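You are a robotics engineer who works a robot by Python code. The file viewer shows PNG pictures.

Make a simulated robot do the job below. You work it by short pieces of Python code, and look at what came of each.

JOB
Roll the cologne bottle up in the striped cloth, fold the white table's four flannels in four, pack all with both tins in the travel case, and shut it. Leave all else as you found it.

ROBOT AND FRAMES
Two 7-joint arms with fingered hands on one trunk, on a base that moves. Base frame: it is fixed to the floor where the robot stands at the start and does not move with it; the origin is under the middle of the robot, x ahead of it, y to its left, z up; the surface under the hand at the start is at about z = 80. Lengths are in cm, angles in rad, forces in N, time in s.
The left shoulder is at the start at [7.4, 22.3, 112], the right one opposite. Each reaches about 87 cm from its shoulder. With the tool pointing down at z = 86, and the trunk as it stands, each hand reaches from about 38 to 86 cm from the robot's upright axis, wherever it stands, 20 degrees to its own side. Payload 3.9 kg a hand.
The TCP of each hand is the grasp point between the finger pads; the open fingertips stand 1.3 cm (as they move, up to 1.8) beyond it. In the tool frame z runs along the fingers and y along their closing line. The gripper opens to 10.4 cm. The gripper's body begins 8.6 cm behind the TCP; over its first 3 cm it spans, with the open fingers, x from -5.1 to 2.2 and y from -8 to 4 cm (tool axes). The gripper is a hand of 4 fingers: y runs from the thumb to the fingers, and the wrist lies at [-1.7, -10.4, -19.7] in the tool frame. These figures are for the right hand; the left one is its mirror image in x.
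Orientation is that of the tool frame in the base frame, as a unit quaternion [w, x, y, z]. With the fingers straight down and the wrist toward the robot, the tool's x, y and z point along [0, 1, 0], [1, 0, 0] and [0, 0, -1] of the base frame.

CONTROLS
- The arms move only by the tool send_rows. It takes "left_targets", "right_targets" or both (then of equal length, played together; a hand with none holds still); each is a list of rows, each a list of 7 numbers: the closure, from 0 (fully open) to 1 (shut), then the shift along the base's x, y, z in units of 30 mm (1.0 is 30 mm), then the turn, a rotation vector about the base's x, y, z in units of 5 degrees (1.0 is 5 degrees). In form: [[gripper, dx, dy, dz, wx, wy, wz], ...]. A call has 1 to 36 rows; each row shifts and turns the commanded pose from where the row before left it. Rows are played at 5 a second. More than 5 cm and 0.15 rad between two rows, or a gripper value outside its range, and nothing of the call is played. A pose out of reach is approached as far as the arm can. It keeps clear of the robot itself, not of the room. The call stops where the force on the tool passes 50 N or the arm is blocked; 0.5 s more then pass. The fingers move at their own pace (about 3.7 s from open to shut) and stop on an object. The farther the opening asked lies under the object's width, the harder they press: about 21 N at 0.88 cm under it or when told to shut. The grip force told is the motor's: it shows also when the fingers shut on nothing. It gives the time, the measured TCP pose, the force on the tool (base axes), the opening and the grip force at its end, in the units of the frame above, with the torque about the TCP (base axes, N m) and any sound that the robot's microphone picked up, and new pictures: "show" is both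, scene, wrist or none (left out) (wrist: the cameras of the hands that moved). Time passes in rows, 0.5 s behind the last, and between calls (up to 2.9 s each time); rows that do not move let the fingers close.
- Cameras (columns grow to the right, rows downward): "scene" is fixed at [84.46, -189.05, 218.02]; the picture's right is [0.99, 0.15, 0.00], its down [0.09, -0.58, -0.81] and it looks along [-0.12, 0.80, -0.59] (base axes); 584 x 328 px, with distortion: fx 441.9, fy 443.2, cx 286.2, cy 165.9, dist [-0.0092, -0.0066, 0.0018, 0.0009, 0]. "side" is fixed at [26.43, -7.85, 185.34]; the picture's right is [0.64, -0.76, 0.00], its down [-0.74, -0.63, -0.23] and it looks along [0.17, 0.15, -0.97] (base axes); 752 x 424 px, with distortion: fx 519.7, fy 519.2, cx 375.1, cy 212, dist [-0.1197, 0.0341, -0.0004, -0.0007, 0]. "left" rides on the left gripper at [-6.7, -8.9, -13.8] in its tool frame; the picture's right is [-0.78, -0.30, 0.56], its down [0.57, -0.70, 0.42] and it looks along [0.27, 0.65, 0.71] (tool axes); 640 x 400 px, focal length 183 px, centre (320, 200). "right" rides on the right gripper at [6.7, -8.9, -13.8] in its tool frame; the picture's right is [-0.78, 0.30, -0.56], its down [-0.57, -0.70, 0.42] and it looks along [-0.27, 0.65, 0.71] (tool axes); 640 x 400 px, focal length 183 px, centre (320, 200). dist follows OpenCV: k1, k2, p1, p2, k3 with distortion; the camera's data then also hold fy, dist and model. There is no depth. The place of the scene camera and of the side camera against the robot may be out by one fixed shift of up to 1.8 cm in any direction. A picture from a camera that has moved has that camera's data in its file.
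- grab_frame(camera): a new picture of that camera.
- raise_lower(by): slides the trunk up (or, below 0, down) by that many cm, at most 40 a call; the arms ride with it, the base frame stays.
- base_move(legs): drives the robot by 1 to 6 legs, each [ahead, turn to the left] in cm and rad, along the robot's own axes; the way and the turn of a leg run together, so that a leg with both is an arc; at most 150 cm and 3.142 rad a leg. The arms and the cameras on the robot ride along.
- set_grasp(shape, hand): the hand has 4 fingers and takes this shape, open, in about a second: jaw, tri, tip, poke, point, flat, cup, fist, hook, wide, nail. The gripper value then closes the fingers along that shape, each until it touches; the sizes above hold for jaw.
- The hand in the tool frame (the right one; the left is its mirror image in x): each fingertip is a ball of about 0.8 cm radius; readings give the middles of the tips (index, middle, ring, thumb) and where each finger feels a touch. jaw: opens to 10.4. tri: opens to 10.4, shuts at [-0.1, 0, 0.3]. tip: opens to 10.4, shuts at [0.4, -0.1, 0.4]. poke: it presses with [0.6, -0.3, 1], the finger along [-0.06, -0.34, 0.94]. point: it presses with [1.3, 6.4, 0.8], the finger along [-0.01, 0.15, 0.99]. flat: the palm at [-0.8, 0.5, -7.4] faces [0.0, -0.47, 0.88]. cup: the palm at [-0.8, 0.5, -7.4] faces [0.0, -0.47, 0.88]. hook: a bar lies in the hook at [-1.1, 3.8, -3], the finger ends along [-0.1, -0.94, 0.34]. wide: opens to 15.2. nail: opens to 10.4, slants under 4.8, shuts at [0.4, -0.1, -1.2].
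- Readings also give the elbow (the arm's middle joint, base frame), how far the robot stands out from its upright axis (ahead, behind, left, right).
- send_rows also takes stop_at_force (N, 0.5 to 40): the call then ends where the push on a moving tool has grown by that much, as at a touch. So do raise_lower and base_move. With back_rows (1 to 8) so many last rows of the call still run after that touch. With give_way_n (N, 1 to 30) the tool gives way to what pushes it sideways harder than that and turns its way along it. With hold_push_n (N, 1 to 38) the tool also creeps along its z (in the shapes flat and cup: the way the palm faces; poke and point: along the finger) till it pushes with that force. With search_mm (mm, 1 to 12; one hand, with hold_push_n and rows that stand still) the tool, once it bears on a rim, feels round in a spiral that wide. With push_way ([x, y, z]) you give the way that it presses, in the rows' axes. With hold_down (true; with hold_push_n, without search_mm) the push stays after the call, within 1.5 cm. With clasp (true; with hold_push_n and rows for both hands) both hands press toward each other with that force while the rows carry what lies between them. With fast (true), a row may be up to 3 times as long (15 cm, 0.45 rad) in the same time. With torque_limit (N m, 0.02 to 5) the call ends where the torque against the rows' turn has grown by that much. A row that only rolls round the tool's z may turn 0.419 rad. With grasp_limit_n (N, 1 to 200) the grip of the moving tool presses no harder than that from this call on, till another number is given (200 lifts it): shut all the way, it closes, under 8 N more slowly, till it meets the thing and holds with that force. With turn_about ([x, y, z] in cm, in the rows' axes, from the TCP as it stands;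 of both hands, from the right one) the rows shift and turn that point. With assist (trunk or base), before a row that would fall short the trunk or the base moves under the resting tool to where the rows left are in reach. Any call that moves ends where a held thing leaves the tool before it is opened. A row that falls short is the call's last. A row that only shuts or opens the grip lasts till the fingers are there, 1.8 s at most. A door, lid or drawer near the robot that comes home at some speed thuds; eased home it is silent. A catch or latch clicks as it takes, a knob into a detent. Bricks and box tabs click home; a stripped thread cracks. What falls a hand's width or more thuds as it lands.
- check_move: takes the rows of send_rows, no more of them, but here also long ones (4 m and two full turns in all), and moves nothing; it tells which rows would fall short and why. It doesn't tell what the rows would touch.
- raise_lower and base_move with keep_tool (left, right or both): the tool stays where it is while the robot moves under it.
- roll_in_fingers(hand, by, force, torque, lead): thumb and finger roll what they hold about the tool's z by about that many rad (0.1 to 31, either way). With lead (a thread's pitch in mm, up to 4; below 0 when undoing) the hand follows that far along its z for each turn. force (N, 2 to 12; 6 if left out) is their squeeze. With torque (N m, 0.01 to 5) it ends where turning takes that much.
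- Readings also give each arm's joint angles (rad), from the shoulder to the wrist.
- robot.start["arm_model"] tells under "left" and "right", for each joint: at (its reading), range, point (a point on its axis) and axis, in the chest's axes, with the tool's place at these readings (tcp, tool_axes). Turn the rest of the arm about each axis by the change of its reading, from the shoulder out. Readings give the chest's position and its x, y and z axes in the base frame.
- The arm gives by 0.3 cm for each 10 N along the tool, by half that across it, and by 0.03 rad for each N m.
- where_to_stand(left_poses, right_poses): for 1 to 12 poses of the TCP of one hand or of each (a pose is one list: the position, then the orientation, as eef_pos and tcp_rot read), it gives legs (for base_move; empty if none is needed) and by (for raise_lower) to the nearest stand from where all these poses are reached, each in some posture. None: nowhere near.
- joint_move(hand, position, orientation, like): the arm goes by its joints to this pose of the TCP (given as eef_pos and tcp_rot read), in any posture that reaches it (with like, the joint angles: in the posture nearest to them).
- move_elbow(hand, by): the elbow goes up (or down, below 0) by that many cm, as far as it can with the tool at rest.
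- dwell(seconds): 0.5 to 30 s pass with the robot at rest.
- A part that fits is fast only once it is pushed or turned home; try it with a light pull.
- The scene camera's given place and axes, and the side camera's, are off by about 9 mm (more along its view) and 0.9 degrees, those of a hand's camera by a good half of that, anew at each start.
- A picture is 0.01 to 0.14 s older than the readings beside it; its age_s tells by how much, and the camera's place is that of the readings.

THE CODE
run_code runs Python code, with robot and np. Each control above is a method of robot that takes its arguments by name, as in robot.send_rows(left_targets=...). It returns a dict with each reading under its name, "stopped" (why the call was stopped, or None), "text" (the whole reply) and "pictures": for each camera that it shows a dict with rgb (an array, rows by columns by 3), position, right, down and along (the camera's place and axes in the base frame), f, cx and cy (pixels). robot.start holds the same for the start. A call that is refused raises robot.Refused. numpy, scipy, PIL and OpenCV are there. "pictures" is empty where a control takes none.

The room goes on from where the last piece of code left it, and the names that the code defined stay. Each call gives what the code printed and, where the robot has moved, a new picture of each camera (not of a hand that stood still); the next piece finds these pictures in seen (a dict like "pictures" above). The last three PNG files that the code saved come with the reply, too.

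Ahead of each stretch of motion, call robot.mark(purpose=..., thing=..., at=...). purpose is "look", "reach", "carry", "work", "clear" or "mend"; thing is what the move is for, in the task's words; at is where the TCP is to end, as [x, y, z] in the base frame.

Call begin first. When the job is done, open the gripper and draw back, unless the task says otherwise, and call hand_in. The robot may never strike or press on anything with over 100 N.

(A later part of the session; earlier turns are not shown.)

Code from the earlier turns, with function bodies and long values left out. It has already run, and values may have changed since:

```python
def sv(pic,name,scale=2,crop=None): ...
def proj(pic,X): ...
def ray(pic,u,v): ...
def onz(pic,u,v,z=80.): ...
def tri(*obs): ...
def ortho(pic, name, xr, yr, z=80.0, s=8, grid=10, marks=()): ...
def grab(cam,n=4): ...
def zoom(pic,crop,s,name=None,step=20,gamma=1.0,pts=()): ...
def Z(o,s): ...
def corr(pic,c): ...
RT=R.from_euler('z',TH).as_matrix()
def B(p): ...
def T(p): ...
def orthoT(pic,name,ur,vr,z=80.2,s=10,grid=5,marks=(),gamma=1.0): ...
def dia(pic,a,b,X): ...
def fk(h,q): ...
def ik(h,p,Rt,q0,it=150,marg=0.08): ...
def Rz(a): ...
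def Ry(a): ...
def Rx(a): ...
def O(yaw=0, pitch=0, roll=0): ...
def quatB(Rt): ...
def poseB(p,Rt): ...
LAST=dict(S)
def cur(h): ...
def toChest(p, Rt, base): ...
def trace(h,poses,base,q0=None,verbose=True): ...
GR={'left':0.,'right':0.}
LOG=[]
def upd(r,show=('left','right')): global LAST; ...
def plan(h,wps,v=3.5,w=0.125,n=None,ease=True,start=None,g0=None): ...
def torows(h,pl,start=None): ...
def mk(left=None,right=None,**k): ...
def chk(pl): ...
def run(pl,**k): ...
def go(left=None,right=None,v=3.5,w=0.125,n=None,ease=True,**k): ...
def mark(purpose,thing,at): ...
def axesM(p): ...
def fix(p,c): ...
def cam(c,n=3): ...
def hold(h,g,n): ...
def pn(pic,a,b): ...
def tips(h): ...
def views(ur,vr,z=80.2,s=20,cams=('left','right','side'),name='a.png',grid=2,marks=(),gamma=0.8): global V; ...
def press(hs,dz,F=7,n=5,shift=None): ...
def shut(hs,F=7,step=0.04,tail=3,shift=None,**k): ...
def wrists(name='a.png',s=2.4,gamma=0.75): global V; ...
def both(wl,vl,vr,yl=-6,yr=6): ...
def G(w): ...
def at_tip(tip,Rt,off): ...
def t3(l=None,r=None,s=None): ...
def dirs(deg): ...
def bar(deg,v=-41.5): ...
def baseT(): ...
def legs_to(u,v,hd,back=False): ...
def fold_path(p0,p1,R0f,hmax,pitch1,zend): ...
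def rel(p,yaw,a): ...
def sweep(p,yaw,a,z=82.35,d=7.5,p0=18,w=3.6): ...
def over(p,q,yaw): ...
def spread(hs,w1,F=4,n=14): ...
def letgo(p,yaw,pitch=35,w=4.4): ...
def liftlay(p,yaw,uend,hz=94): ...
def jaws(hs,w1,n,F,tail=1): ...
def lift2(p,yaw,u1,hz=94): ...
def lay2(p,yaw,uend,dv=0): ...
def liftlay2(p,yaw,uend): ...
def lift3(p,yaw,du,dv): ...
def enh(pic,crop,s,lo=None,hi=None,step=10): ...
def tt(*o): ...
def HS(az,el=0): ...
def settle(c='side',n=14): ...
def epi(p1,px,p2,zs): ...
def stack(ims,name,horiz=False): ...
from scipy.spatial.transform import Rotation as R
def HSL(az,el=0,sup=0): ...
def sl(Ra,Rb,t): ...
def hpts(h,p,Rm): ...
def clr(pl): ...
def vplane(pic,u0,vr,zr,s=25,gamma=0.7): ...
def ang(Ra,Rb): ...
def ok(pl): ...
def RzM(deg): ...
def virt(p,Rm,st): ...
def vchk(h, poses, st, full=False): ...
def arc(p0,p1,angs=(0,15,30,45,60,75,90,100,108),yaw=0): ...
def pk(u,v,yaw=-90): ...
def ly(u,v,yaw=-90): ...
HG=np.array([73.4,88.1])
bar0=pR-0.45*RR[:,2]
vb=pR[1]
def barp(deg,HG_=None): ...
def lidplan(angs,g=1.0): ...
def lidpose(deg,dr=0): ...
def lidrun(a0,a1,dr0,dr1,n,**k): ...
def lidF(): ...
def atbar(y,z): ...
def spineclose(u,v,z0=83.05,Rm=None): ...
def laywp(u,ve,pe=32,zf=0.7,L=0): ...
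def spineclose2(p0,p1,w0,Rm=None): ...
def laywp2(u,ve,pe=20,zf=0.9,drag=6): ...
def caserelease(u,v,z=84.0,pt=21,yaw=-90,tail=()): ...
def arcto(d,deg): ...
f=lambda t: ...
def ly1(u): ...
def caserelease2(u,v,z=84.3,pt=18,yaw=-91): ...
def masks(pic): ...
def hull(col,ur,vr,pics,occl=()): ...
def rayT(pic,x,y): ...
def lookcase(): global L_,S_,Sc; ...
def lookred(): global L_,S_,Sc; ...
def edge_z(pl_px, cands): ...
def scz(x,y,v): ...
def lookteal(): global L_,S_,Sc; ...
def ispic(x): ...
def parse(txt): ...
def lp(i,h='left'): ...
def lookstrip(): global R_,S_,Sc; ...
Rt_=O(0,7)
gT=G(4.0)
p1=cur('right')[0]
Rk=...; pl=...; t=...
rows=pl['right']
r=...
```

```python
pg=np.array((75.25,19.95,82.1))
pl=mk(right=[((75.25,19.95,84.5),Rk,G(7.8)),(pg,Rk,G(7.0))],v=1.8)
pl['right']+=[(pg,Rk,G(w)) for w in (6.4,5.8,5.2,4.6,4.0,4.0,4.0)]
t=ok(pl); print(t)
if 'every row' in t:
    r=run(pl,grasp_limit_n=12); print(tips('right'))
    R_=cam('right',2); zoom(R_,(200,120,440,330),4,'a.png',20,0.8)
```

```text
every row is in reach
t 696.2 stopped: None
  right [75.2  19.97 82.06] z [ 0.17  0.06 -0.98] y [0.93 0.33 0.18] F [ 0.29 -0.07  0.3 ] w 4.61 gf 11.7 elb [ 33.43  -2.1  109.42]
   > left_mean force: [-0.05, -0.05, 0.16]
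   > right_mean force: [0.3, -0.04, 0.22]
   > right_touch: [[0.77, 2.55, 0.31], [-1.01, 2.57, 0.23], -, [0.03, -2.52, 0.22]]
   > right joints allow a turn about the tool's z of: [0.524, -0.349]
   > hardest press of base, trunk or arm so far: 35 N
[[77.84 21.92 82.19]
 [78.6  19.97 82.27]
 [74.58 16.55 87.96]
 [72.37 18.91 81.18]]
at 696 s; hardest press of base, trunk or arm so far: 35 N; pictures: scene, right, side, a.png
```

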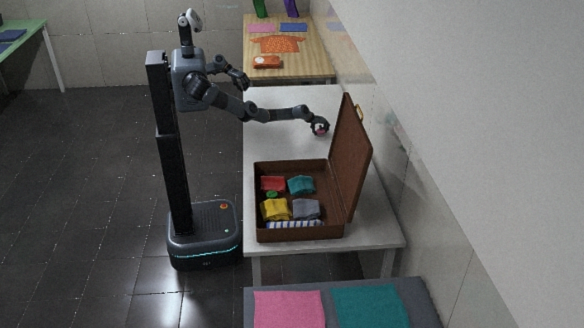

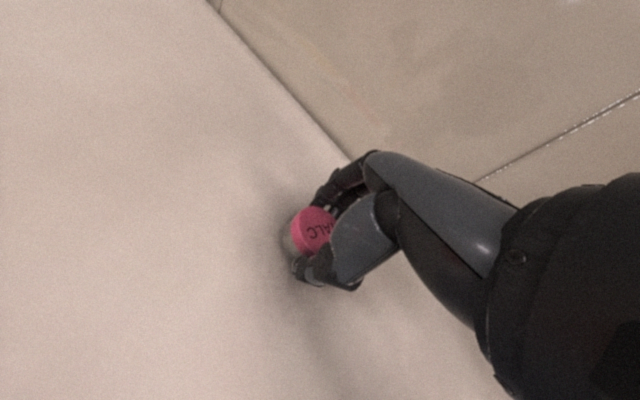

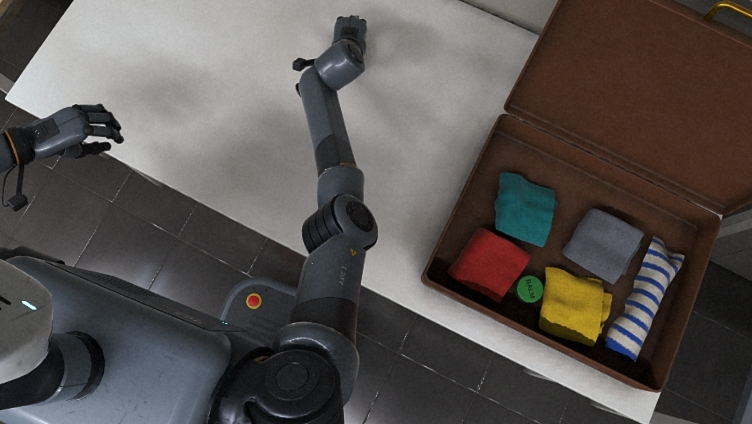

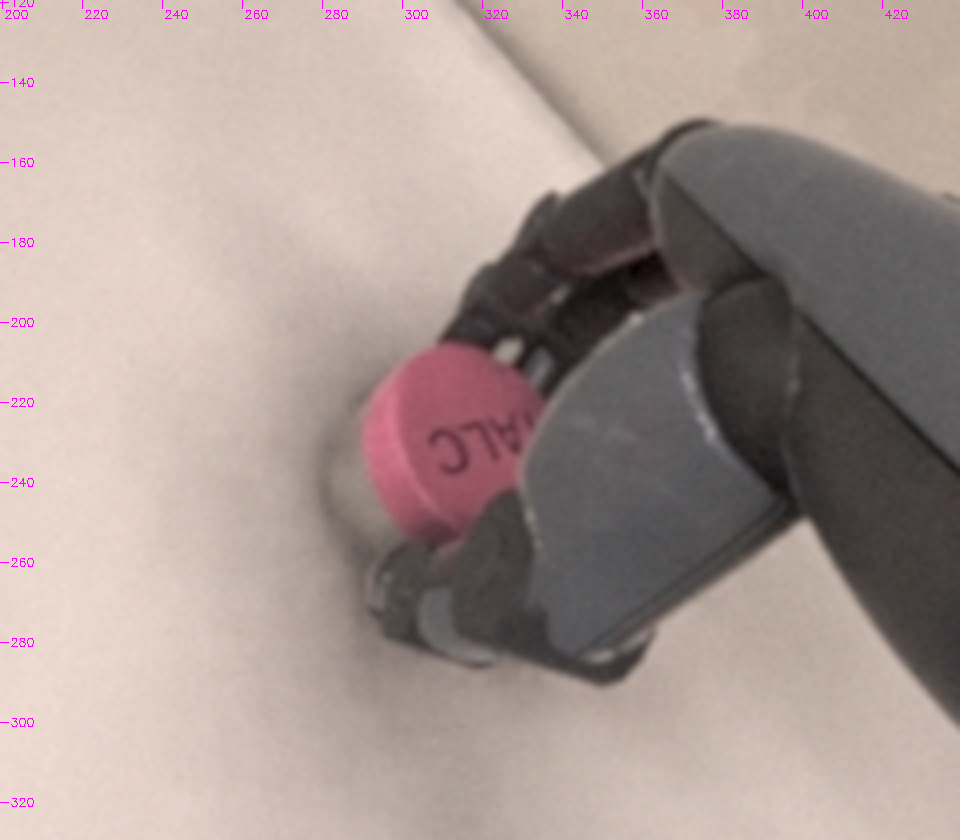

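```python
Ra_=O(0,10)
pl=mk(right=[((74.8,19.6,85),Rk,gT),((68,9,91.5),O(14,10),gT),((57.5,-13,94),O(2,10),gT),((54.6,-20.9,91.2),Ra_,gT)],v=3.4)
t=ok({'right':pl['right']+plan('right',[((54.6,-20.9,82.3),Ra_,gT)],start=pl['right'][-1][:2],g0=gT)}); print(len(pl['right']),t)
if 'every row' in t:
    mark('carry','pink tin',(54.6,-20.9,82.6))
    r=run(pl); print(tips('right'))
    R_=cam('right',3); S_=cam('side',2); Sc=cam('scene',2)
    zoom(R_,(120,80,480,400),3.4,'a.png',20,0.65)
    stack([orthoT(R_,None,(44,68),(-32,-10),88.1,30,2,(),0.6),orthoT(R_,None,(44,68),(-32,-10),82,30,2,(),0.6)],'b.png',True)
```

```text
18 every row is in reach
t 700.3 stopped: None
  right [ 54.58 -20.88  91.24] z [ 0.17 -0.   -0.98] y [ 0.98 -0.    0.17] F [ 0.22  0.05 -0.6 ] w 4.58 gf 12.0 elb [  7.63 -33.17 108.9 ]
   > right_touch: [[0.86, 2.61, 0.22], [-0.98, 2.57, 0.3], -, [-0.01, -2.53, 0.35]]
   > right joints allow a turn about the tool's z of: [2.618, -0.698]
   > hardest press of base, trunk or arm so far: 35 N
[[ 57.72 -19.93  91.36]
 [ 57.77 -22.02  91.44]
 [ 53.   -23.82  97.53]
 [ 51.59 -20.88  90.39]]
at 700 s; hardest press of base, trunk or arm so far: 35 N; pictures: scene, right, side, a.png, b.png
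```

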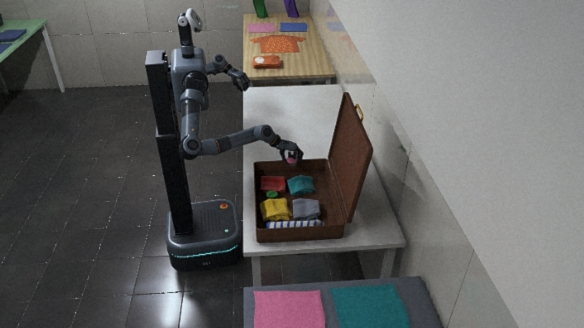

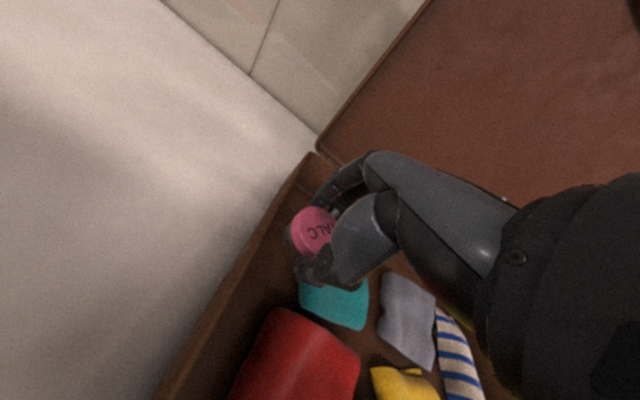

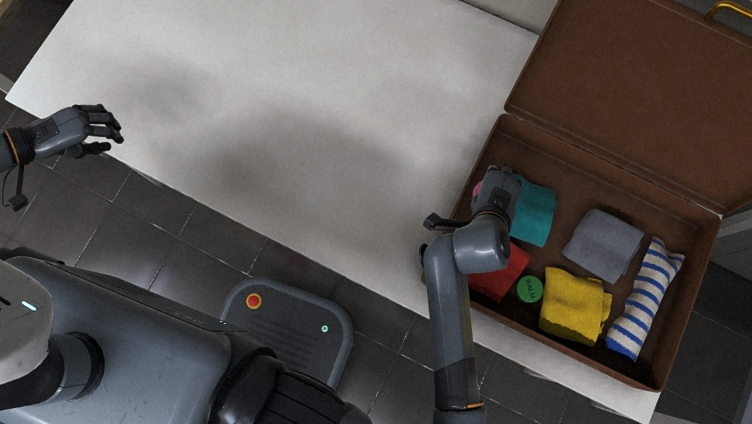

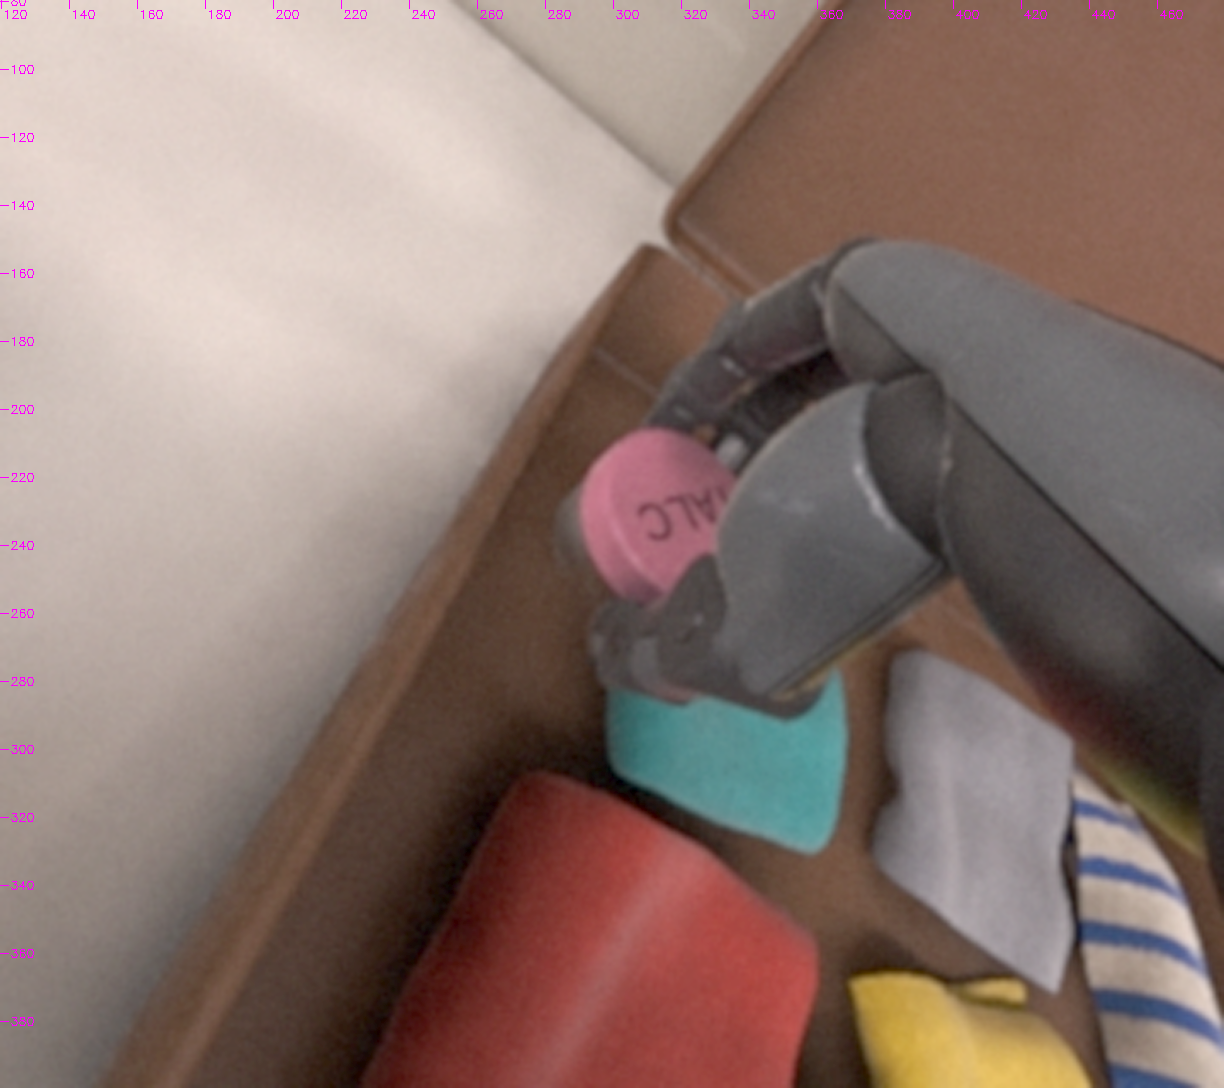

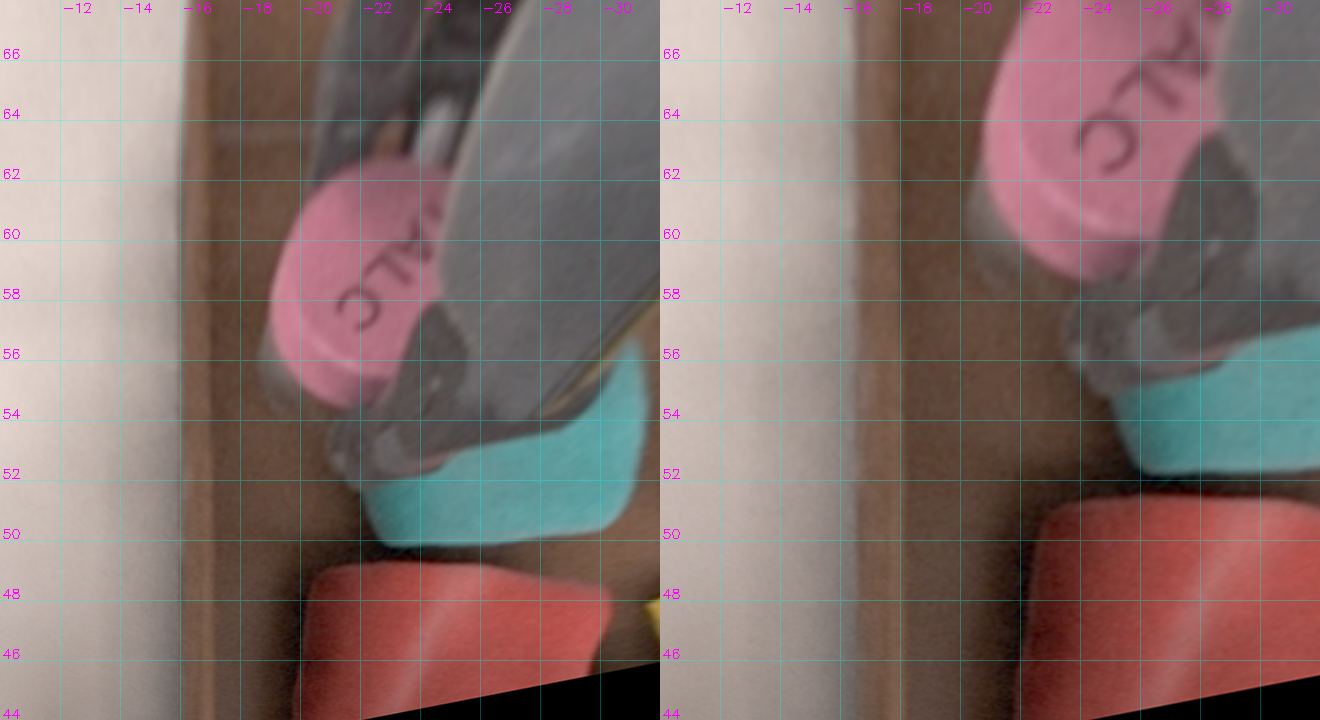

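```python
r=run({'right':[(np.array((54.6,-20.85,z)),Ra_,gT) for z in (90.2,88.6,87,85.6,84.6)]},stop_at_force=8)
if not r['stopped']:
    r=run({'right':[(np.array((54.6,-20.85,z)),Ra_,gT) for z in (83.9,83.3,82.9,82.6,82.3,82.0)]},stop_at_force=3)
p1=cur('right')[0]; print(p1,tips('right'))
R_=cam('right',3); S_=cam('side',2); Sc=cam('scene',4)
zoom(R_,(120,80,480,400),3.4,'a.png',20,0.6)
# handle bar, for the next step
stack([zoom(S_,(690,0,752,50),12,None,10,0.8),zoom(Sc,(340,85,385,135),12,None,10,0.8)],'b.png',True)
```

```text
t 703.3 stopped: None
  right [ 54.68 -20.85  84.53] z [ 0.17 -0.   -0.98] y [ 0.98 -0.    0.17] F [ 0.02  0.1  -0.3 ] w 4.54 gf 11.7 elb [  7.37 -30.74 106.21]
   > right_touch: [[0.79, 2.68, 0.35], [-1.01, 2.6, 0.35], -, [-0.05, -2.53, 0.45]]
   > right joints allow a turn about the tool's z of: [3.665, -0.698]
   > hardest press of base, trunk or arm so far: 35 N
t 705.2 stopped: stopped in row 6 (right hand): the force on the tool changed by as much as was asked; the commanded pose now lies on the row's line, as far along as the tool got
  right [ 54.58 -20.83  82.58] z [ 0.17  0.01 -0.99] y [0.99 0.01 0.17] F [ 0.19 -0.05  0.9 ] w 4.54 gf 11.2 elb [  7.39 -30.24 105.61]
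   > right_touch: [[0.82, 2.61, 0.23], [-0.96, 2.65, 0.23], -, [-0.02, -2.53, 0.42]]
   > right joints allow a turn about the tool's z of: [3.491, -0.698]
   > hardest press of base, trunk or arm so far: 35 N
   > stopped in row 6 (right hand): the force on the tool changed by as much as was asked; the commanded pose now lies on the row's line, as far along as the tool got
[ 54.58 -20.83  82.58] [[ 57.71 -19.85  82.69]
 [ 57.78 -21.94  82.76]
 [ 53.05 -23.83  88.85]
 [ 51.52 -20.83  81.77]]
at 705 s; hardest press of base, trunk or arm so far: 35 N; pictures: scene, right, side, a.png, b.png
```

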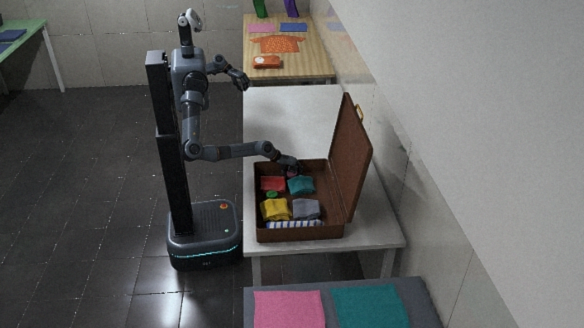

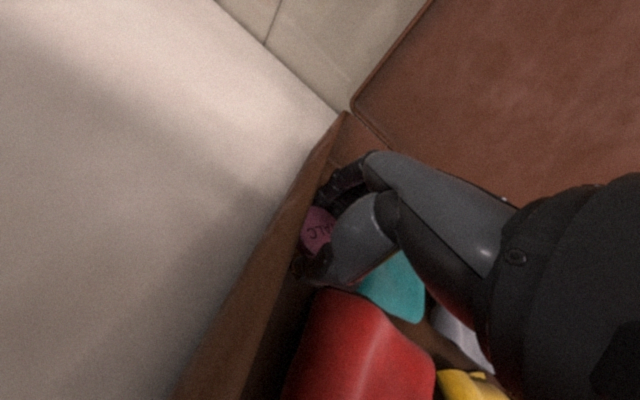

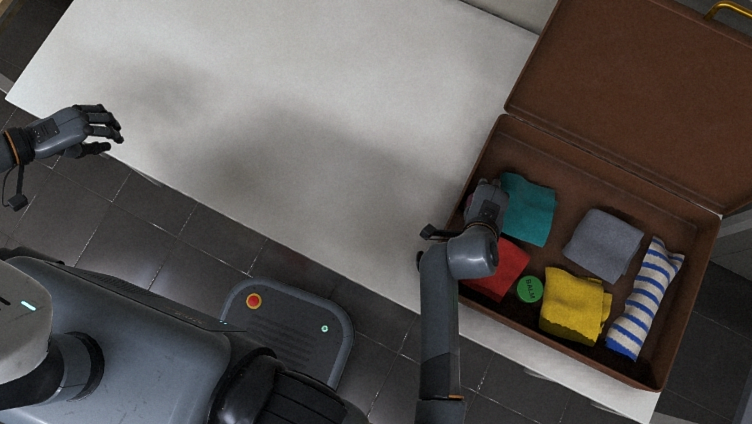

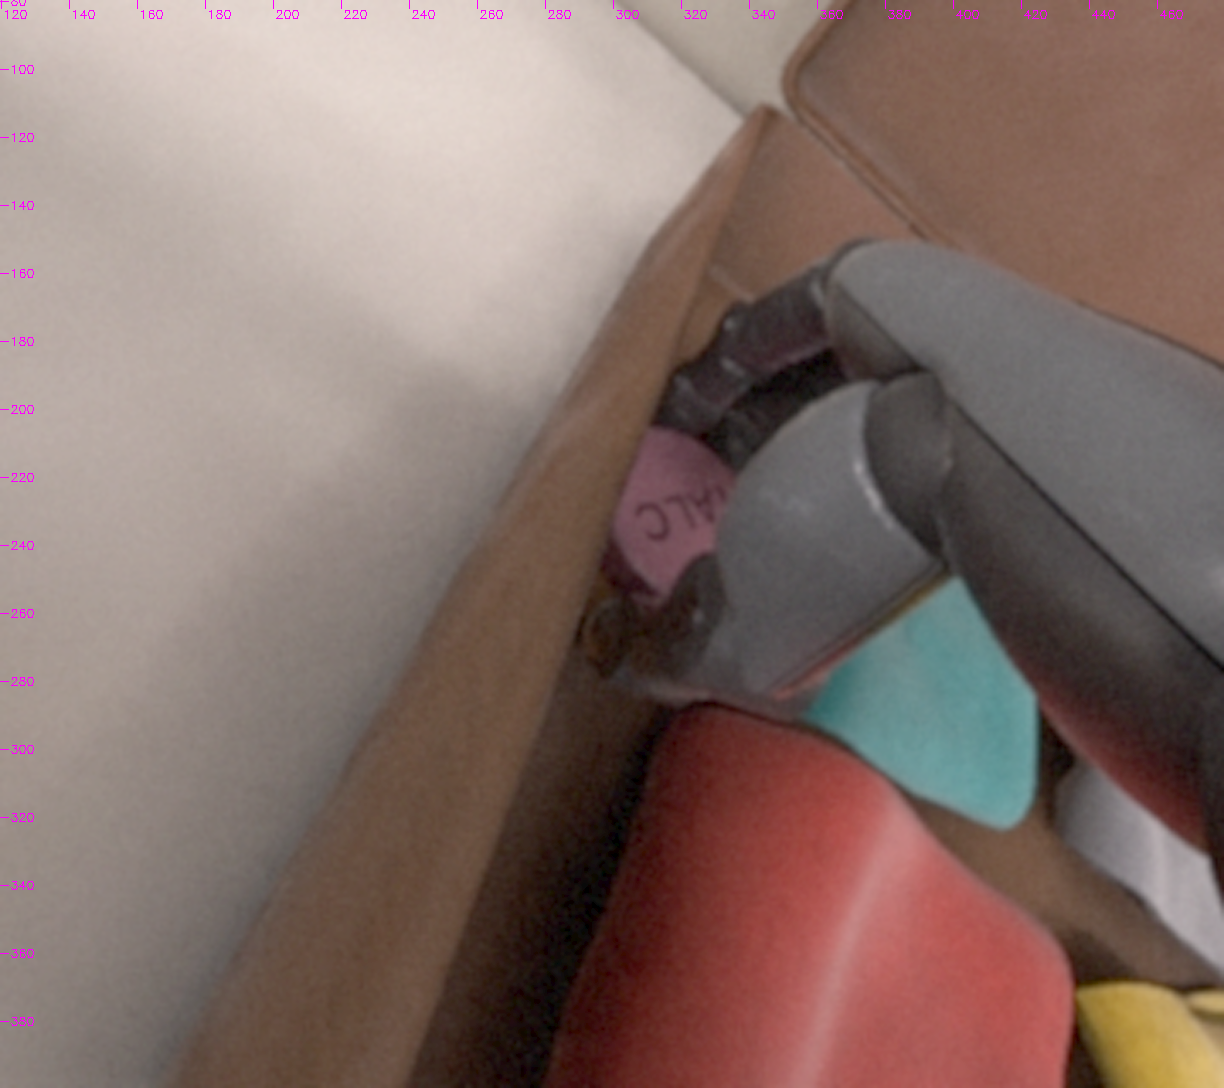

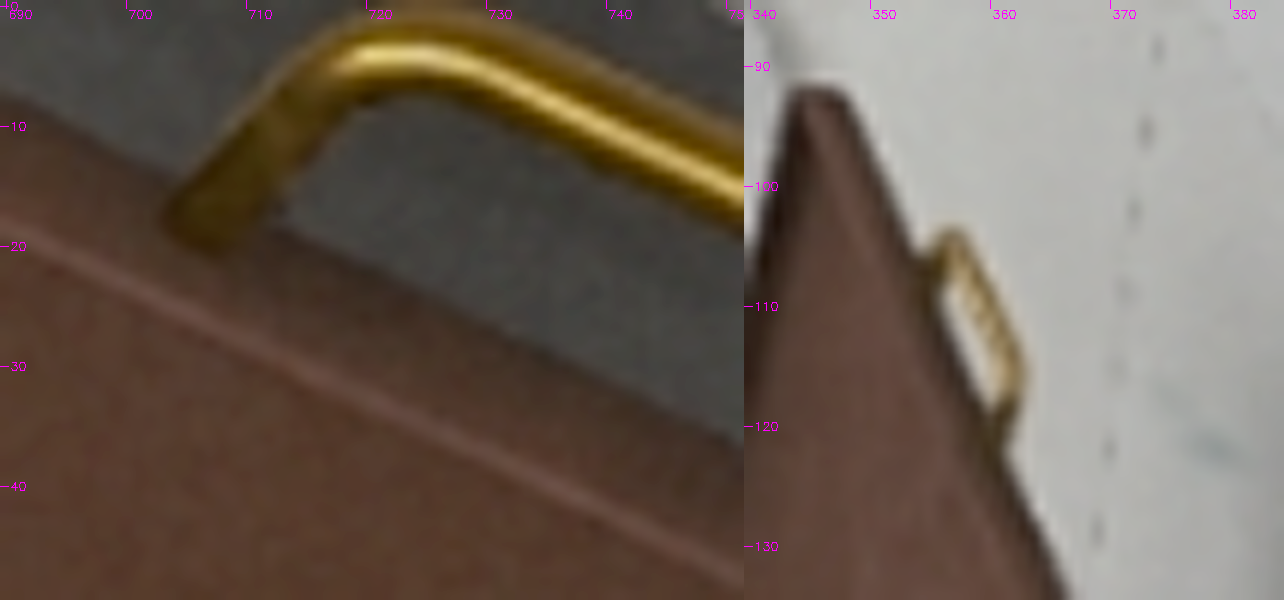

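```python
seq=[(0,0,4.8),(0,0,5.4),(0,0.05,6.0),(0,0.4,6.3),(0,1.4,6.4),(0,3.2,6.4),(0,5.6,6.4),(0.1,8.4,6.4)]
pl={'right':[(p1+[du,0,dz],Ra_,G(w)) for du,dz,w in seq]}
pl['right']+=plan('right',[((55,-23,97),O(0,16),G(6.4)),((57,-30,108),O(0,30),G(6.4))],start=pl['right'][-1][:2],g0=G(6.4),v=3.6)
t=ok(pl); print(t)
if 'every row' in t:
    mark('clear','pink tin',(57,-30,108))
    r=run(pl); settle('side',5)
    R_=cam('right',3); S_=cam('side',4); Sc=cam('scene',6)
    zoom(Sc,(245,150,350,245),10,'a.png',10,0.65); zoom(R_,(0,0,640,400),2.3,'b.png',40,0.75)
for i,txt in enumerate(LOG):
    d=parse(txt)
    if 'right_eef_pos' not in d: continue
    p=T(d['right_eef_pos'])
    if abs(p[1]+40.6)<1.5 and d['time_s']<560:
        q=d['right_tcp_rot']; Rm=RT.T@R.from_quat([*q[1:],q[0]]).as_matrix()
        print(i,d['time_s'],p.round(2),'pitch %.1f'%np.degrees(np.arctan2(Rm[0,2],-Rm[2,2])),'w',d['right_grip_width'],'gf',d['right_grasp_force'],'F',T(d['right_contact_force']).round(1),d.get('right_touch'),d['right_joint angles'])
print(bar0,vb,HG,barp(98))
```

```text
every row is in reach
t 709.2 stopped: None
  right [ 57.05 -30.11 107.93] z [ 0.5   0.   -0.87] y [0.87 0.   0.5 ] F [ 0.02  0.1  -0.4 ] w 6.4 gf 0.1 elb [  3.89 -35.46 113.59]
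   > right joints allow a turn about the tool's z of: [4.189, -0.349]
   > hardest press of base, trunk or arm so far: 35 N
settle 0 5.5
131 429.9 [ 27.72 -40.55  92.43] pitch 58.1 w 2.98 gf 0.0 F [ 0.3 -0.8  0.3] None [-0.934, -0.021, 0.55, 1.772, -0.497, 0.981, 0.901]
132 434.3 [ 32.14 -40.66  89.54] pitch 58.0 w 2.98 gf 0.1 F [ 0.   0.2 -0.1] None [-0.808, 0.021, 0.522, 1.679, -0.508, 0.923, 0.855]
133 437.7 [ 32.27 -40.56  89.6 ] pitch 57.9 w 0.61 gf 14.1 F [ 1.9  1.8 -0.1] [[0.84, 0.42, -0.31], [-1.06, 0.35, -0.14], [-3.0, 0.54, -0.32], [0.0, -0.4, -0.37]] [-0.808, 0.03, 0.518, 1.679, -0.508, 0.925, 0.862]
134 446.9 [ 38.83 -40.64 110.03] pitch 54.6 w 0.54 gf 14.0 F [ 3.6 -1.7 -4.8] [[0.73, 0.37, -0.44], [-1.08, 0.35, -0.27], [-3.03, 0.47, -0.4], [0.11, -0.33, -0.49]] [-0.997, 0.326, 0.635, 2.217, -0.541, 0.415, 1.351]
135 450.0 [ 55.91 -40.59 124.93] pitch 51.5 w 0.26 gf 13.9 F [ 0.4 -2.3 -3.4]  [[0.56, 0.33, -0.27], -, [-2.95, 0.43, -0.65], [0.06, -0.24, -0.5]] [-0.983, 1.223, 0.838, 2.054, -0.255, -0.073, 1.712]
136 452.9 [ 76.8  -40.58 128.48] pitch 47.5 w 0.0 gf 14.0 F [-0.2  0.3 -0.8]  [[0.87, 0.6, -1.56], -, -, [0.02, -0.38, -1.67]] [0.651, 1.7, -0.757, 1.435, 0.049, -0.065, 1.712]
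137 456.3 [ 83.09 -40.53 127.55] pitch 46.9 w 0.0 gf 14.2 F [-0.8 -0.2 -2.2]  [-, -, -, [-0.07, -0.52, -1.86]] [1.091, 1.503, -1.19, 1.157, 0.188, -0.01, 1.559]
138 460.1 [ 86.5  -40.54 126.1 ] pitch 46.5 w 0.0 gf 3.2 F [-1.6 -0.6 -1.9]  [-, -, -, [0.2, -1.7, -5.52]] [0.906, 1.175, -0.506, 1.065, 1.031, -0.354, 0.216]
139 463.2 [ 78.64 -40.45 132.32] pitch 46.0 w 2.3 gf 0.0 F [ 0.   0.  -0.2] None [0.627, 1.435, -0.286, 1.452, 0.97, -0.476, 0.478]
[ 31.89 -40.57  89.84] -40.56236956866318 [73.4 88.1] [ 80.9  -40.56 128.97]
at 709 s; hardest press of base, trunk or arm so far: 35 N; pictures: scene, right, side, a.png, b.png
```

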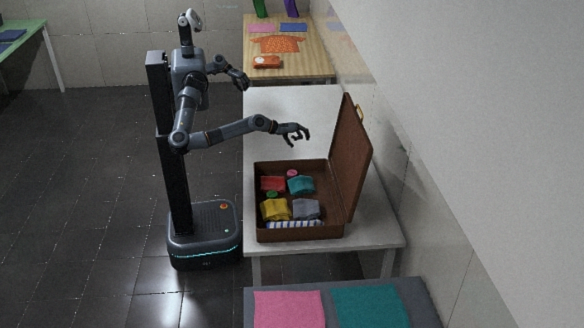

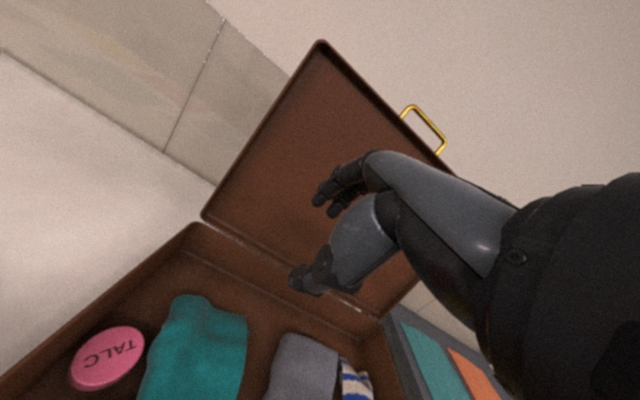

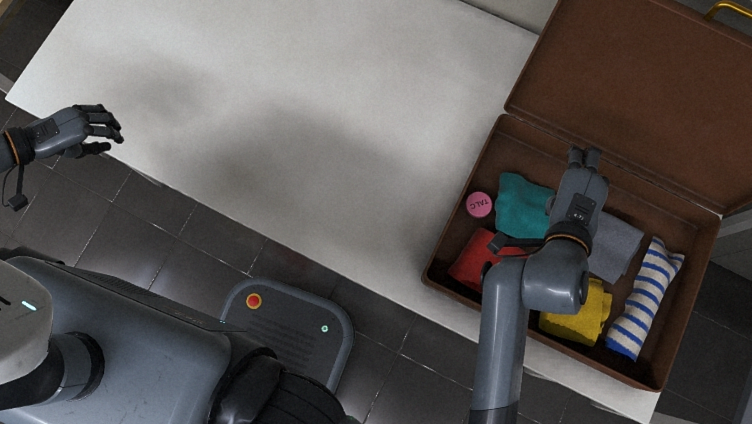

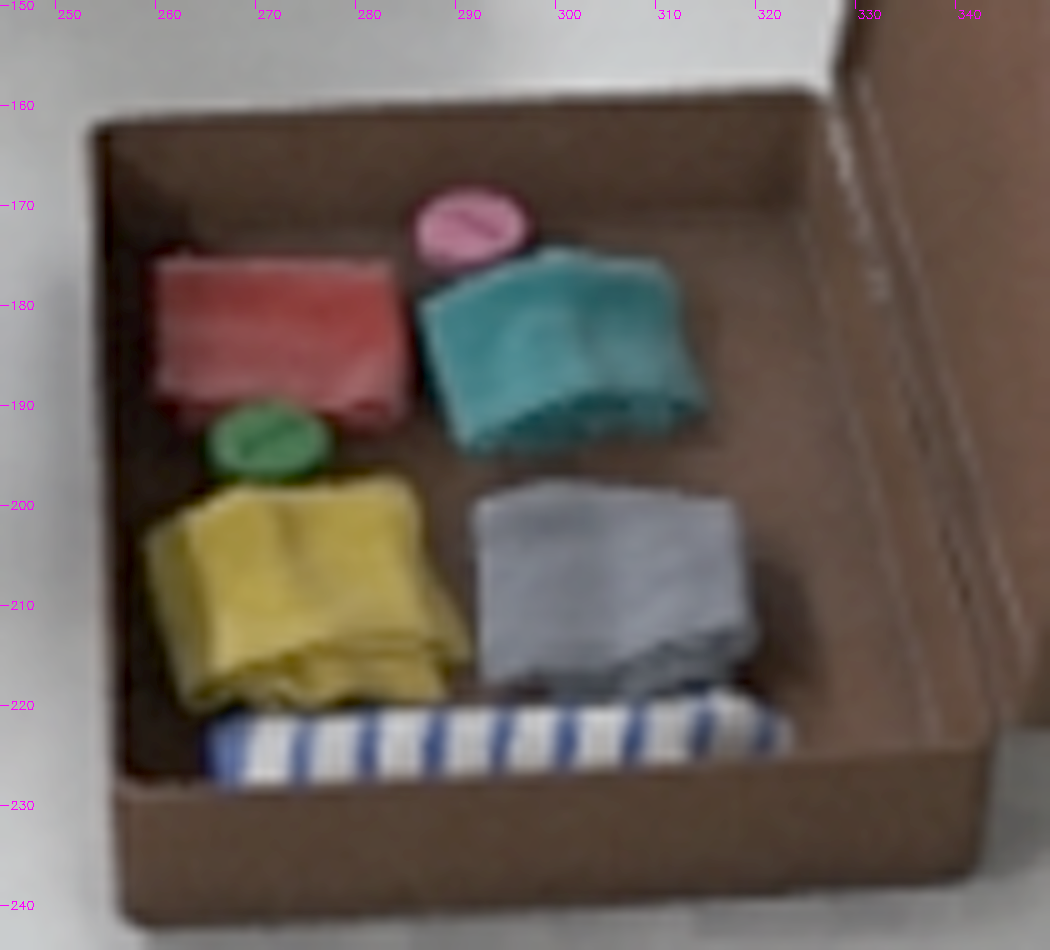

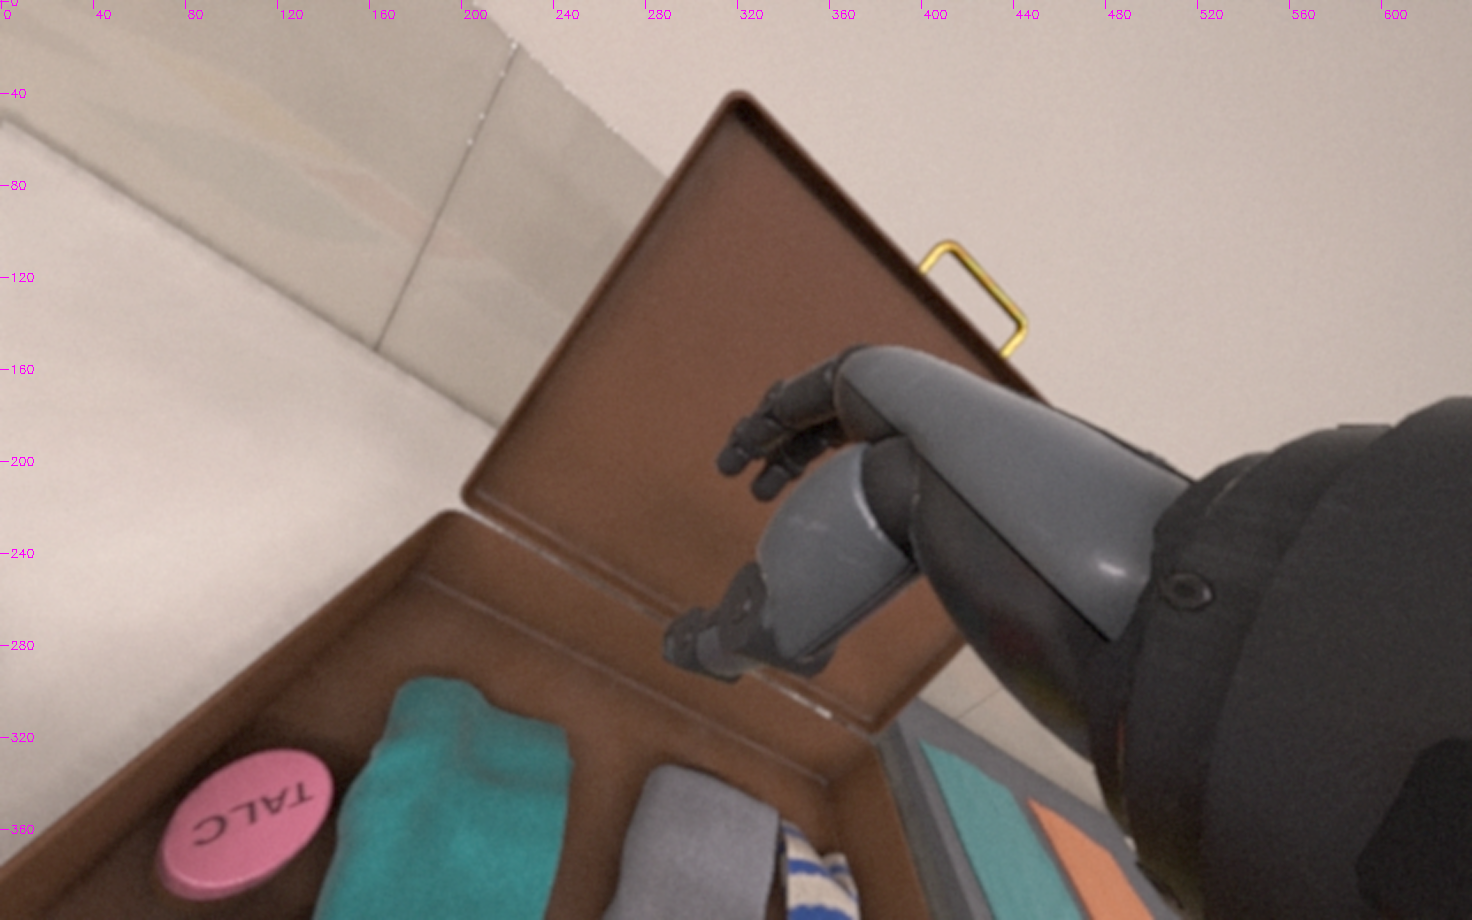

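```python
pb_,Rb_=lidpose(98)
pre=pb_-4.5*Rb_[:,2]+0.3*Rb_[:,1]
pl=mk(right=[((63,-37,123),O(0,40),G(4.5)),((71.5,-40.4,133.3),Rb_,G(3.0)),(pre,Rb_,G(2.9))],v=3.4)
t=ok(pl); print(pre,len(pl['right']),t)
print(vchk('right',[(p_,R__) for p_,R__,_ in pl['right'][::2]]+[lidpose(a) for a in range(98,-1,-7)]+[((26,-40.6,93.5),O(0,58))],baseT()))
if 'every row' in t:
    mark('reach','travel case',pb_)
    r=run(pl); print(tips('right'),LAST['right_joint angles'])
    R_=cam('right',4); S_=cam('side',3); Sc=cam('scene',8)
    zoom(R_,(180,120,440,340),5,'a.png',20,0.75)
    zoom(Sc,(325,70,385,135),14,'b.png',10,0.8)
```

```text
[ 78.14 -40.56 131.94] 14 every row is in reach
every row is in reach
t 712.5 stopped: None
  right [ 78.08 -40.54 132.  ] z [ 0.73 -0.01 -0.68] y [ 0.68 -0.    0.73] F [ 0.27 -0.17  0.  ] w 3.14 gf 0.0 elb [ 23.61 -35.94 126.81]
   > right joints allow a turn about the tool's z of: [0.0, 0.0]
   > hardest press of base, trunk or arm so far: 35 N
[[ 79.85 -39.69 133.32]
 [ 79.91 -41.74 133.43]
 [ 73.66 -43.47 135.17]
 [ 76.65 -40.56 130.  ]] [0.63, 1.47, -0.288, 1.335, 1.222, -0.408, 0.232]
at 713 s; hardest press of base, trunk or arm so far: 35 N; pictures: scene, right, side, a.png, b.png
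```

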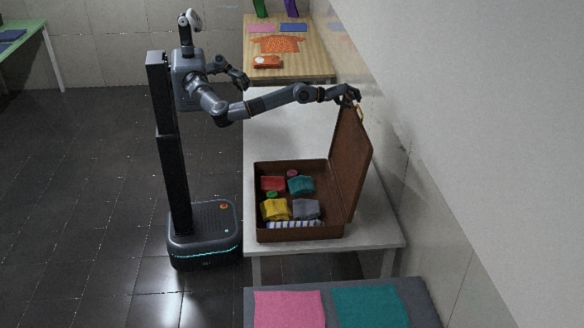

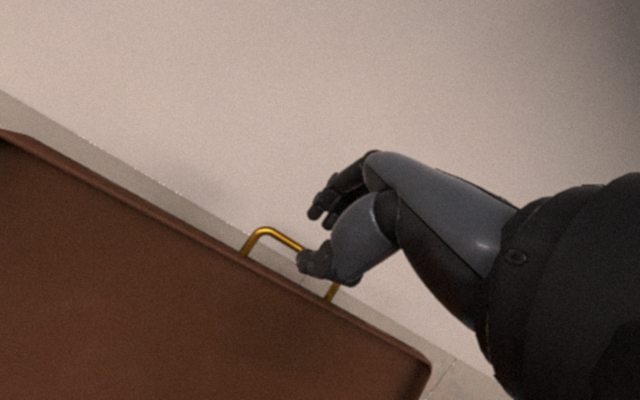

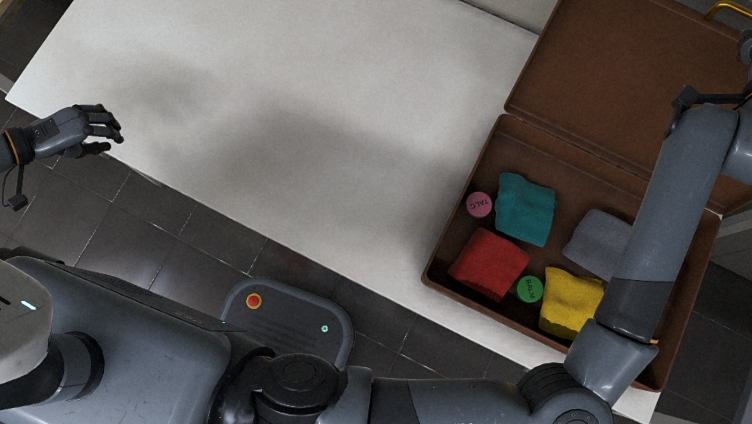

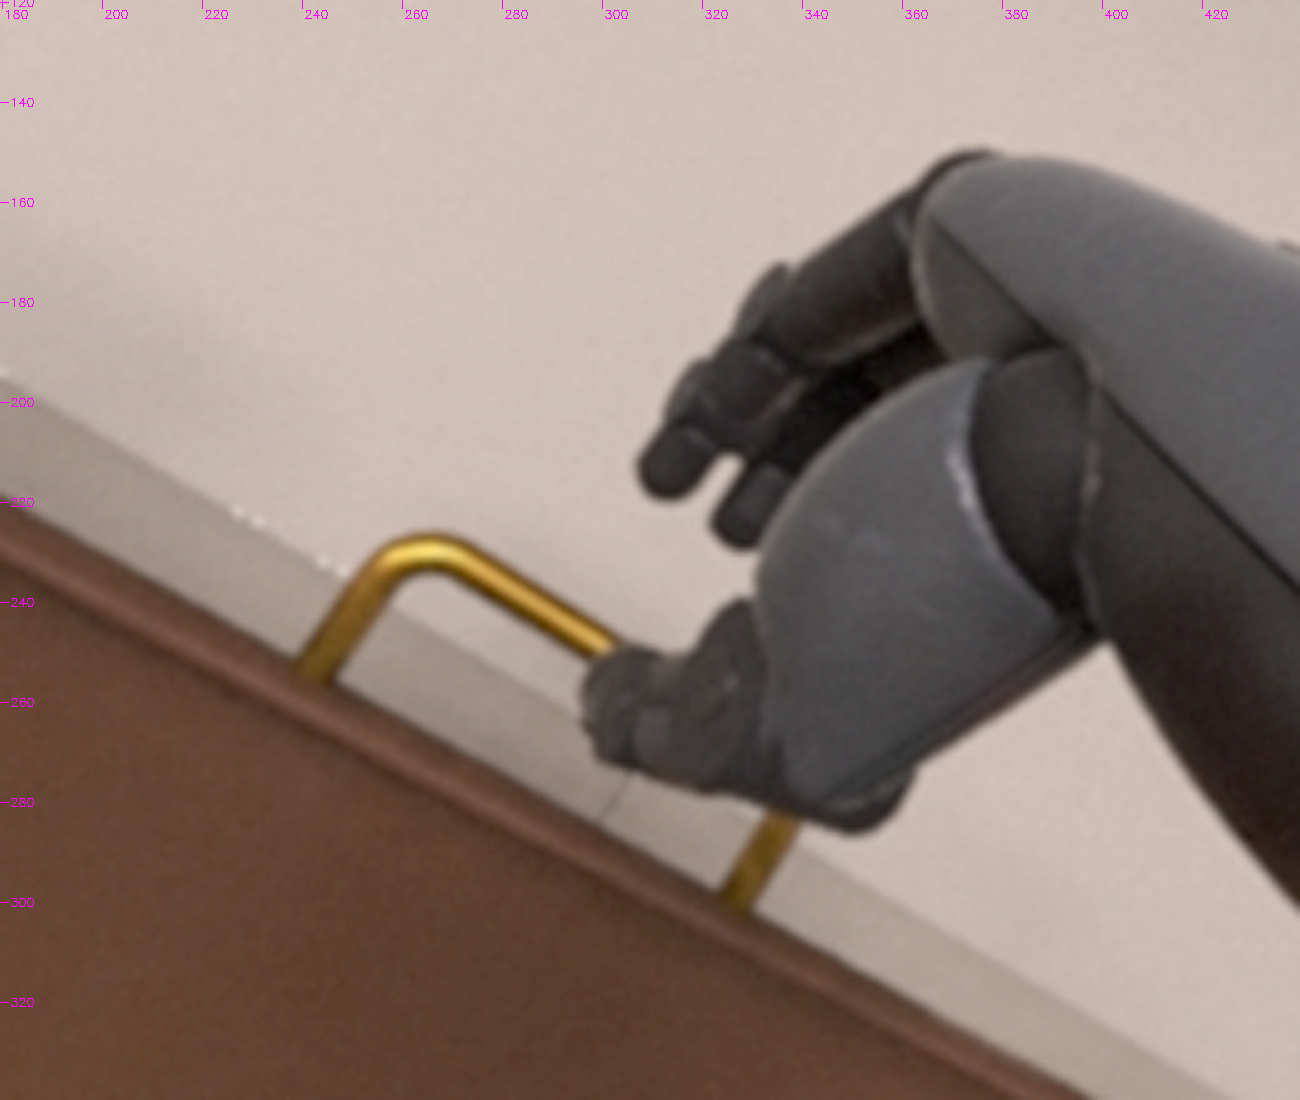

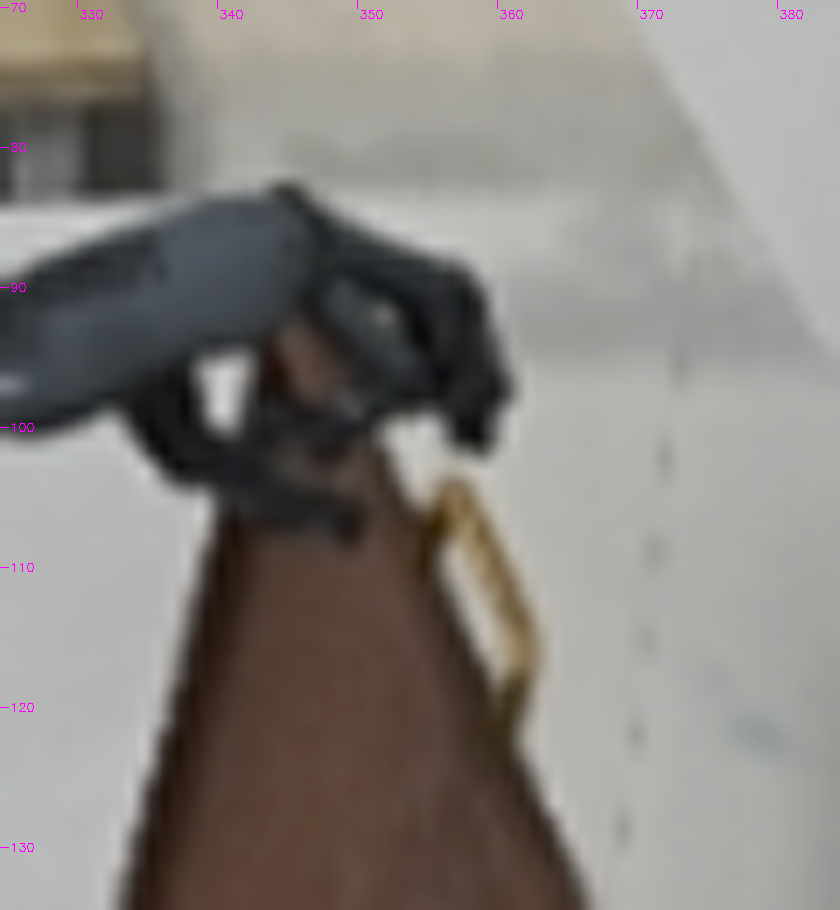

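```python
def plane(pic,a,b):
    p,d1=rayT(pic,*a); _,d2=rayT(pic,*b); n=np.cross(d1,d2); n/=np.linalg.norm(n); return n,n@p
def on_v(pl1,pl2,v):
    A=np.array([pl1[0],pl2[0],[0,1,0]]); return np.linalg.solve(A,[pl1[1],pl2[1],v])
tp=tips('right'); print('thumb in scene',proj(Sc,B(tp[3])),'middle',proj(Sc,B(tp[1])),'thumb in wrist',proj(R_,B(tp[3])),proj(R_,B(tp[0])))
P1=plane(R_,(274,233),(298,247.5)); P2=plane(Sc,(358,106.5),(362,115.5)); P3=plane(S_,(728,5.5),(750,15))
print(on_v(P1,P2,-40.5),on_v(P1,P3,-40.5))
for a in (96,97,98,99,100):
    X=barp(a); print(a,X.round(2),'dist to wrist plane %.2f'%(P1[0]@X-P1[1]),'scene plane %.2f'%(P2[0]@X-P2[1]),'side plane %.2f'%(P3[0]@X-P3[1]))
print(P1[0],P2[0],P3[0])
```

```text
thumb in scene [348.04 107.87] middle [357.07 101.55] thumb in wrist [305.02 262.34] [313.55 217.  ]
[ 81.42 -40.5  129.31] [ 75.04 -40.5  131.29]
96 [ 79.47 -40.56 129.2 ] dist to wrist plane 0.68 scene plane 1.80 side plane -1.71
97 [ 80.19 -40.56 129.09] dist to wrist plane 0.58 scene plane 1.21 side plane -2.15
98 [ 80.9  -40.56 128.97] dist to wrist plane 0.49 scene plane 0.62 side plane -2.57
99 [ 81.61 -40.56 128.83] dist to wrist plane 0.41 scene plane 0.04 side plane -2.99
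100 [ 82.32 -40.56 128.68] dist to wrist plane 0.34 scene plane -0.53 side plane -3.39
[-0.3  -0.02 -0.95] [-0.9   0.   -0.44] [-0.72  0.02 -0.7 ]
at 713 s; hardest press of base, trunk or arm so far: 35 N; pictures: none, as the robot has not moved
```

```python
for dy in (0,2.5,4.5):
    P1=plane(R_,(274.3,233+dy),(298.3,247.5+dy)); P2=plane(Sc,(356.65,107.7),(360.65,116.7))
    X=on_v(P1,P2,-40.5); e=X[[0,2]]-HG
    print(dy,X.round(2),'r %.2f'%np.linalg.norm(e),'ang %.1f'%np.degrees(np.arctan2(e[1],-e[0])-np.arctan2(bar0[2]-HG[1],HG[0]-bar0[0])))
print(cur('right')[0],LAST['time_s'],LAST['right_shape'],GR)
```

```text
0 [ 80.48 -40.5  129.62] r 42.12 ang 97.3
2.5 [ 80.61 -40.5  129.35] r 41.87 ang 97.5
4.5 [ 80.72 -40.5  129.12] r 41.67 ang 97.7
[ 78.08 -40.54 132.  ] 712.5 tri {'left': 0.875, 'right': 0.7211538461538461}
at 713 s; hardest press of base, trunk or arm so far: 35 N; pictures: none, as the robot has not moved
```

```python
pb_,Rb_=lidpose(97.7,0.1); pb_=pb_+0.1*Rb_[:,2]
p0=cur('right')[0]
pl={'right':[(p0+(pb_-p0)*s,Rb_,G(w)) for s,w in ((0.15,2.9),(0.4,2.9),(0.65,2.9),(0.85,2.6),(0.96,2.3),(1,2.0))]}
pl['right']+=[(pb_,Rb_,g) for g in (G(1.5),G(1.0),G(0.5),1.0,1.0,1.0,1.0)]
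t=ok(pl); print(pb_,t)
if 'every row' in t:
    mark('reach','travel case',pb_)
    r=run(pl,grasp_limit_n=10); lidF()
    R_=cam('right',3); Sc=cam('scene',6)
    stack([zoom(R_,(220,150,400,310),5,None,20,0.75),zoom(Sc,(325,75,385,135),13,None,10,0.8)],'a.png',True)
```

```text
[ 81.11 -40.56 128.73] every row is in reach
t 718.1 stopped: None
  right [ 81.17 -40.57 128.54] z [ 0.73  0.   -0.68] y [ 0.68 -0.    0.73] F [ 0.43  0.93 -1.8 ] w 0.35 gf 10.0 elb [ 26.45 -34.47 125.11]
   > left_mean force: [-0.06, -0.09, 0.1]
   > right_mean force: [0.46, 0.32, -0.21]
   > right_touch: [[0.66, 0.45, -0.4], [-1.15, 0.3, -0.22], -, [0.01, -0.34, -0.39]]
   > right joints allow a turn about the tool's z of: [0.0, 0.0]
   > hardest press of base, trunk or arm so far: 35 N
ang 97.9 dr -0.13 Frad -1.7 Ftan 0.7 Fv 0.9 [[0.66, 0.45, -0.4], [-1.15, 0.3, -0.22], None, [0.01, -0.34, -0.39]]
at 718 s; hardest press of base, trunk or arm so far: 35 N; pictures: scene, right, side, a.png
```

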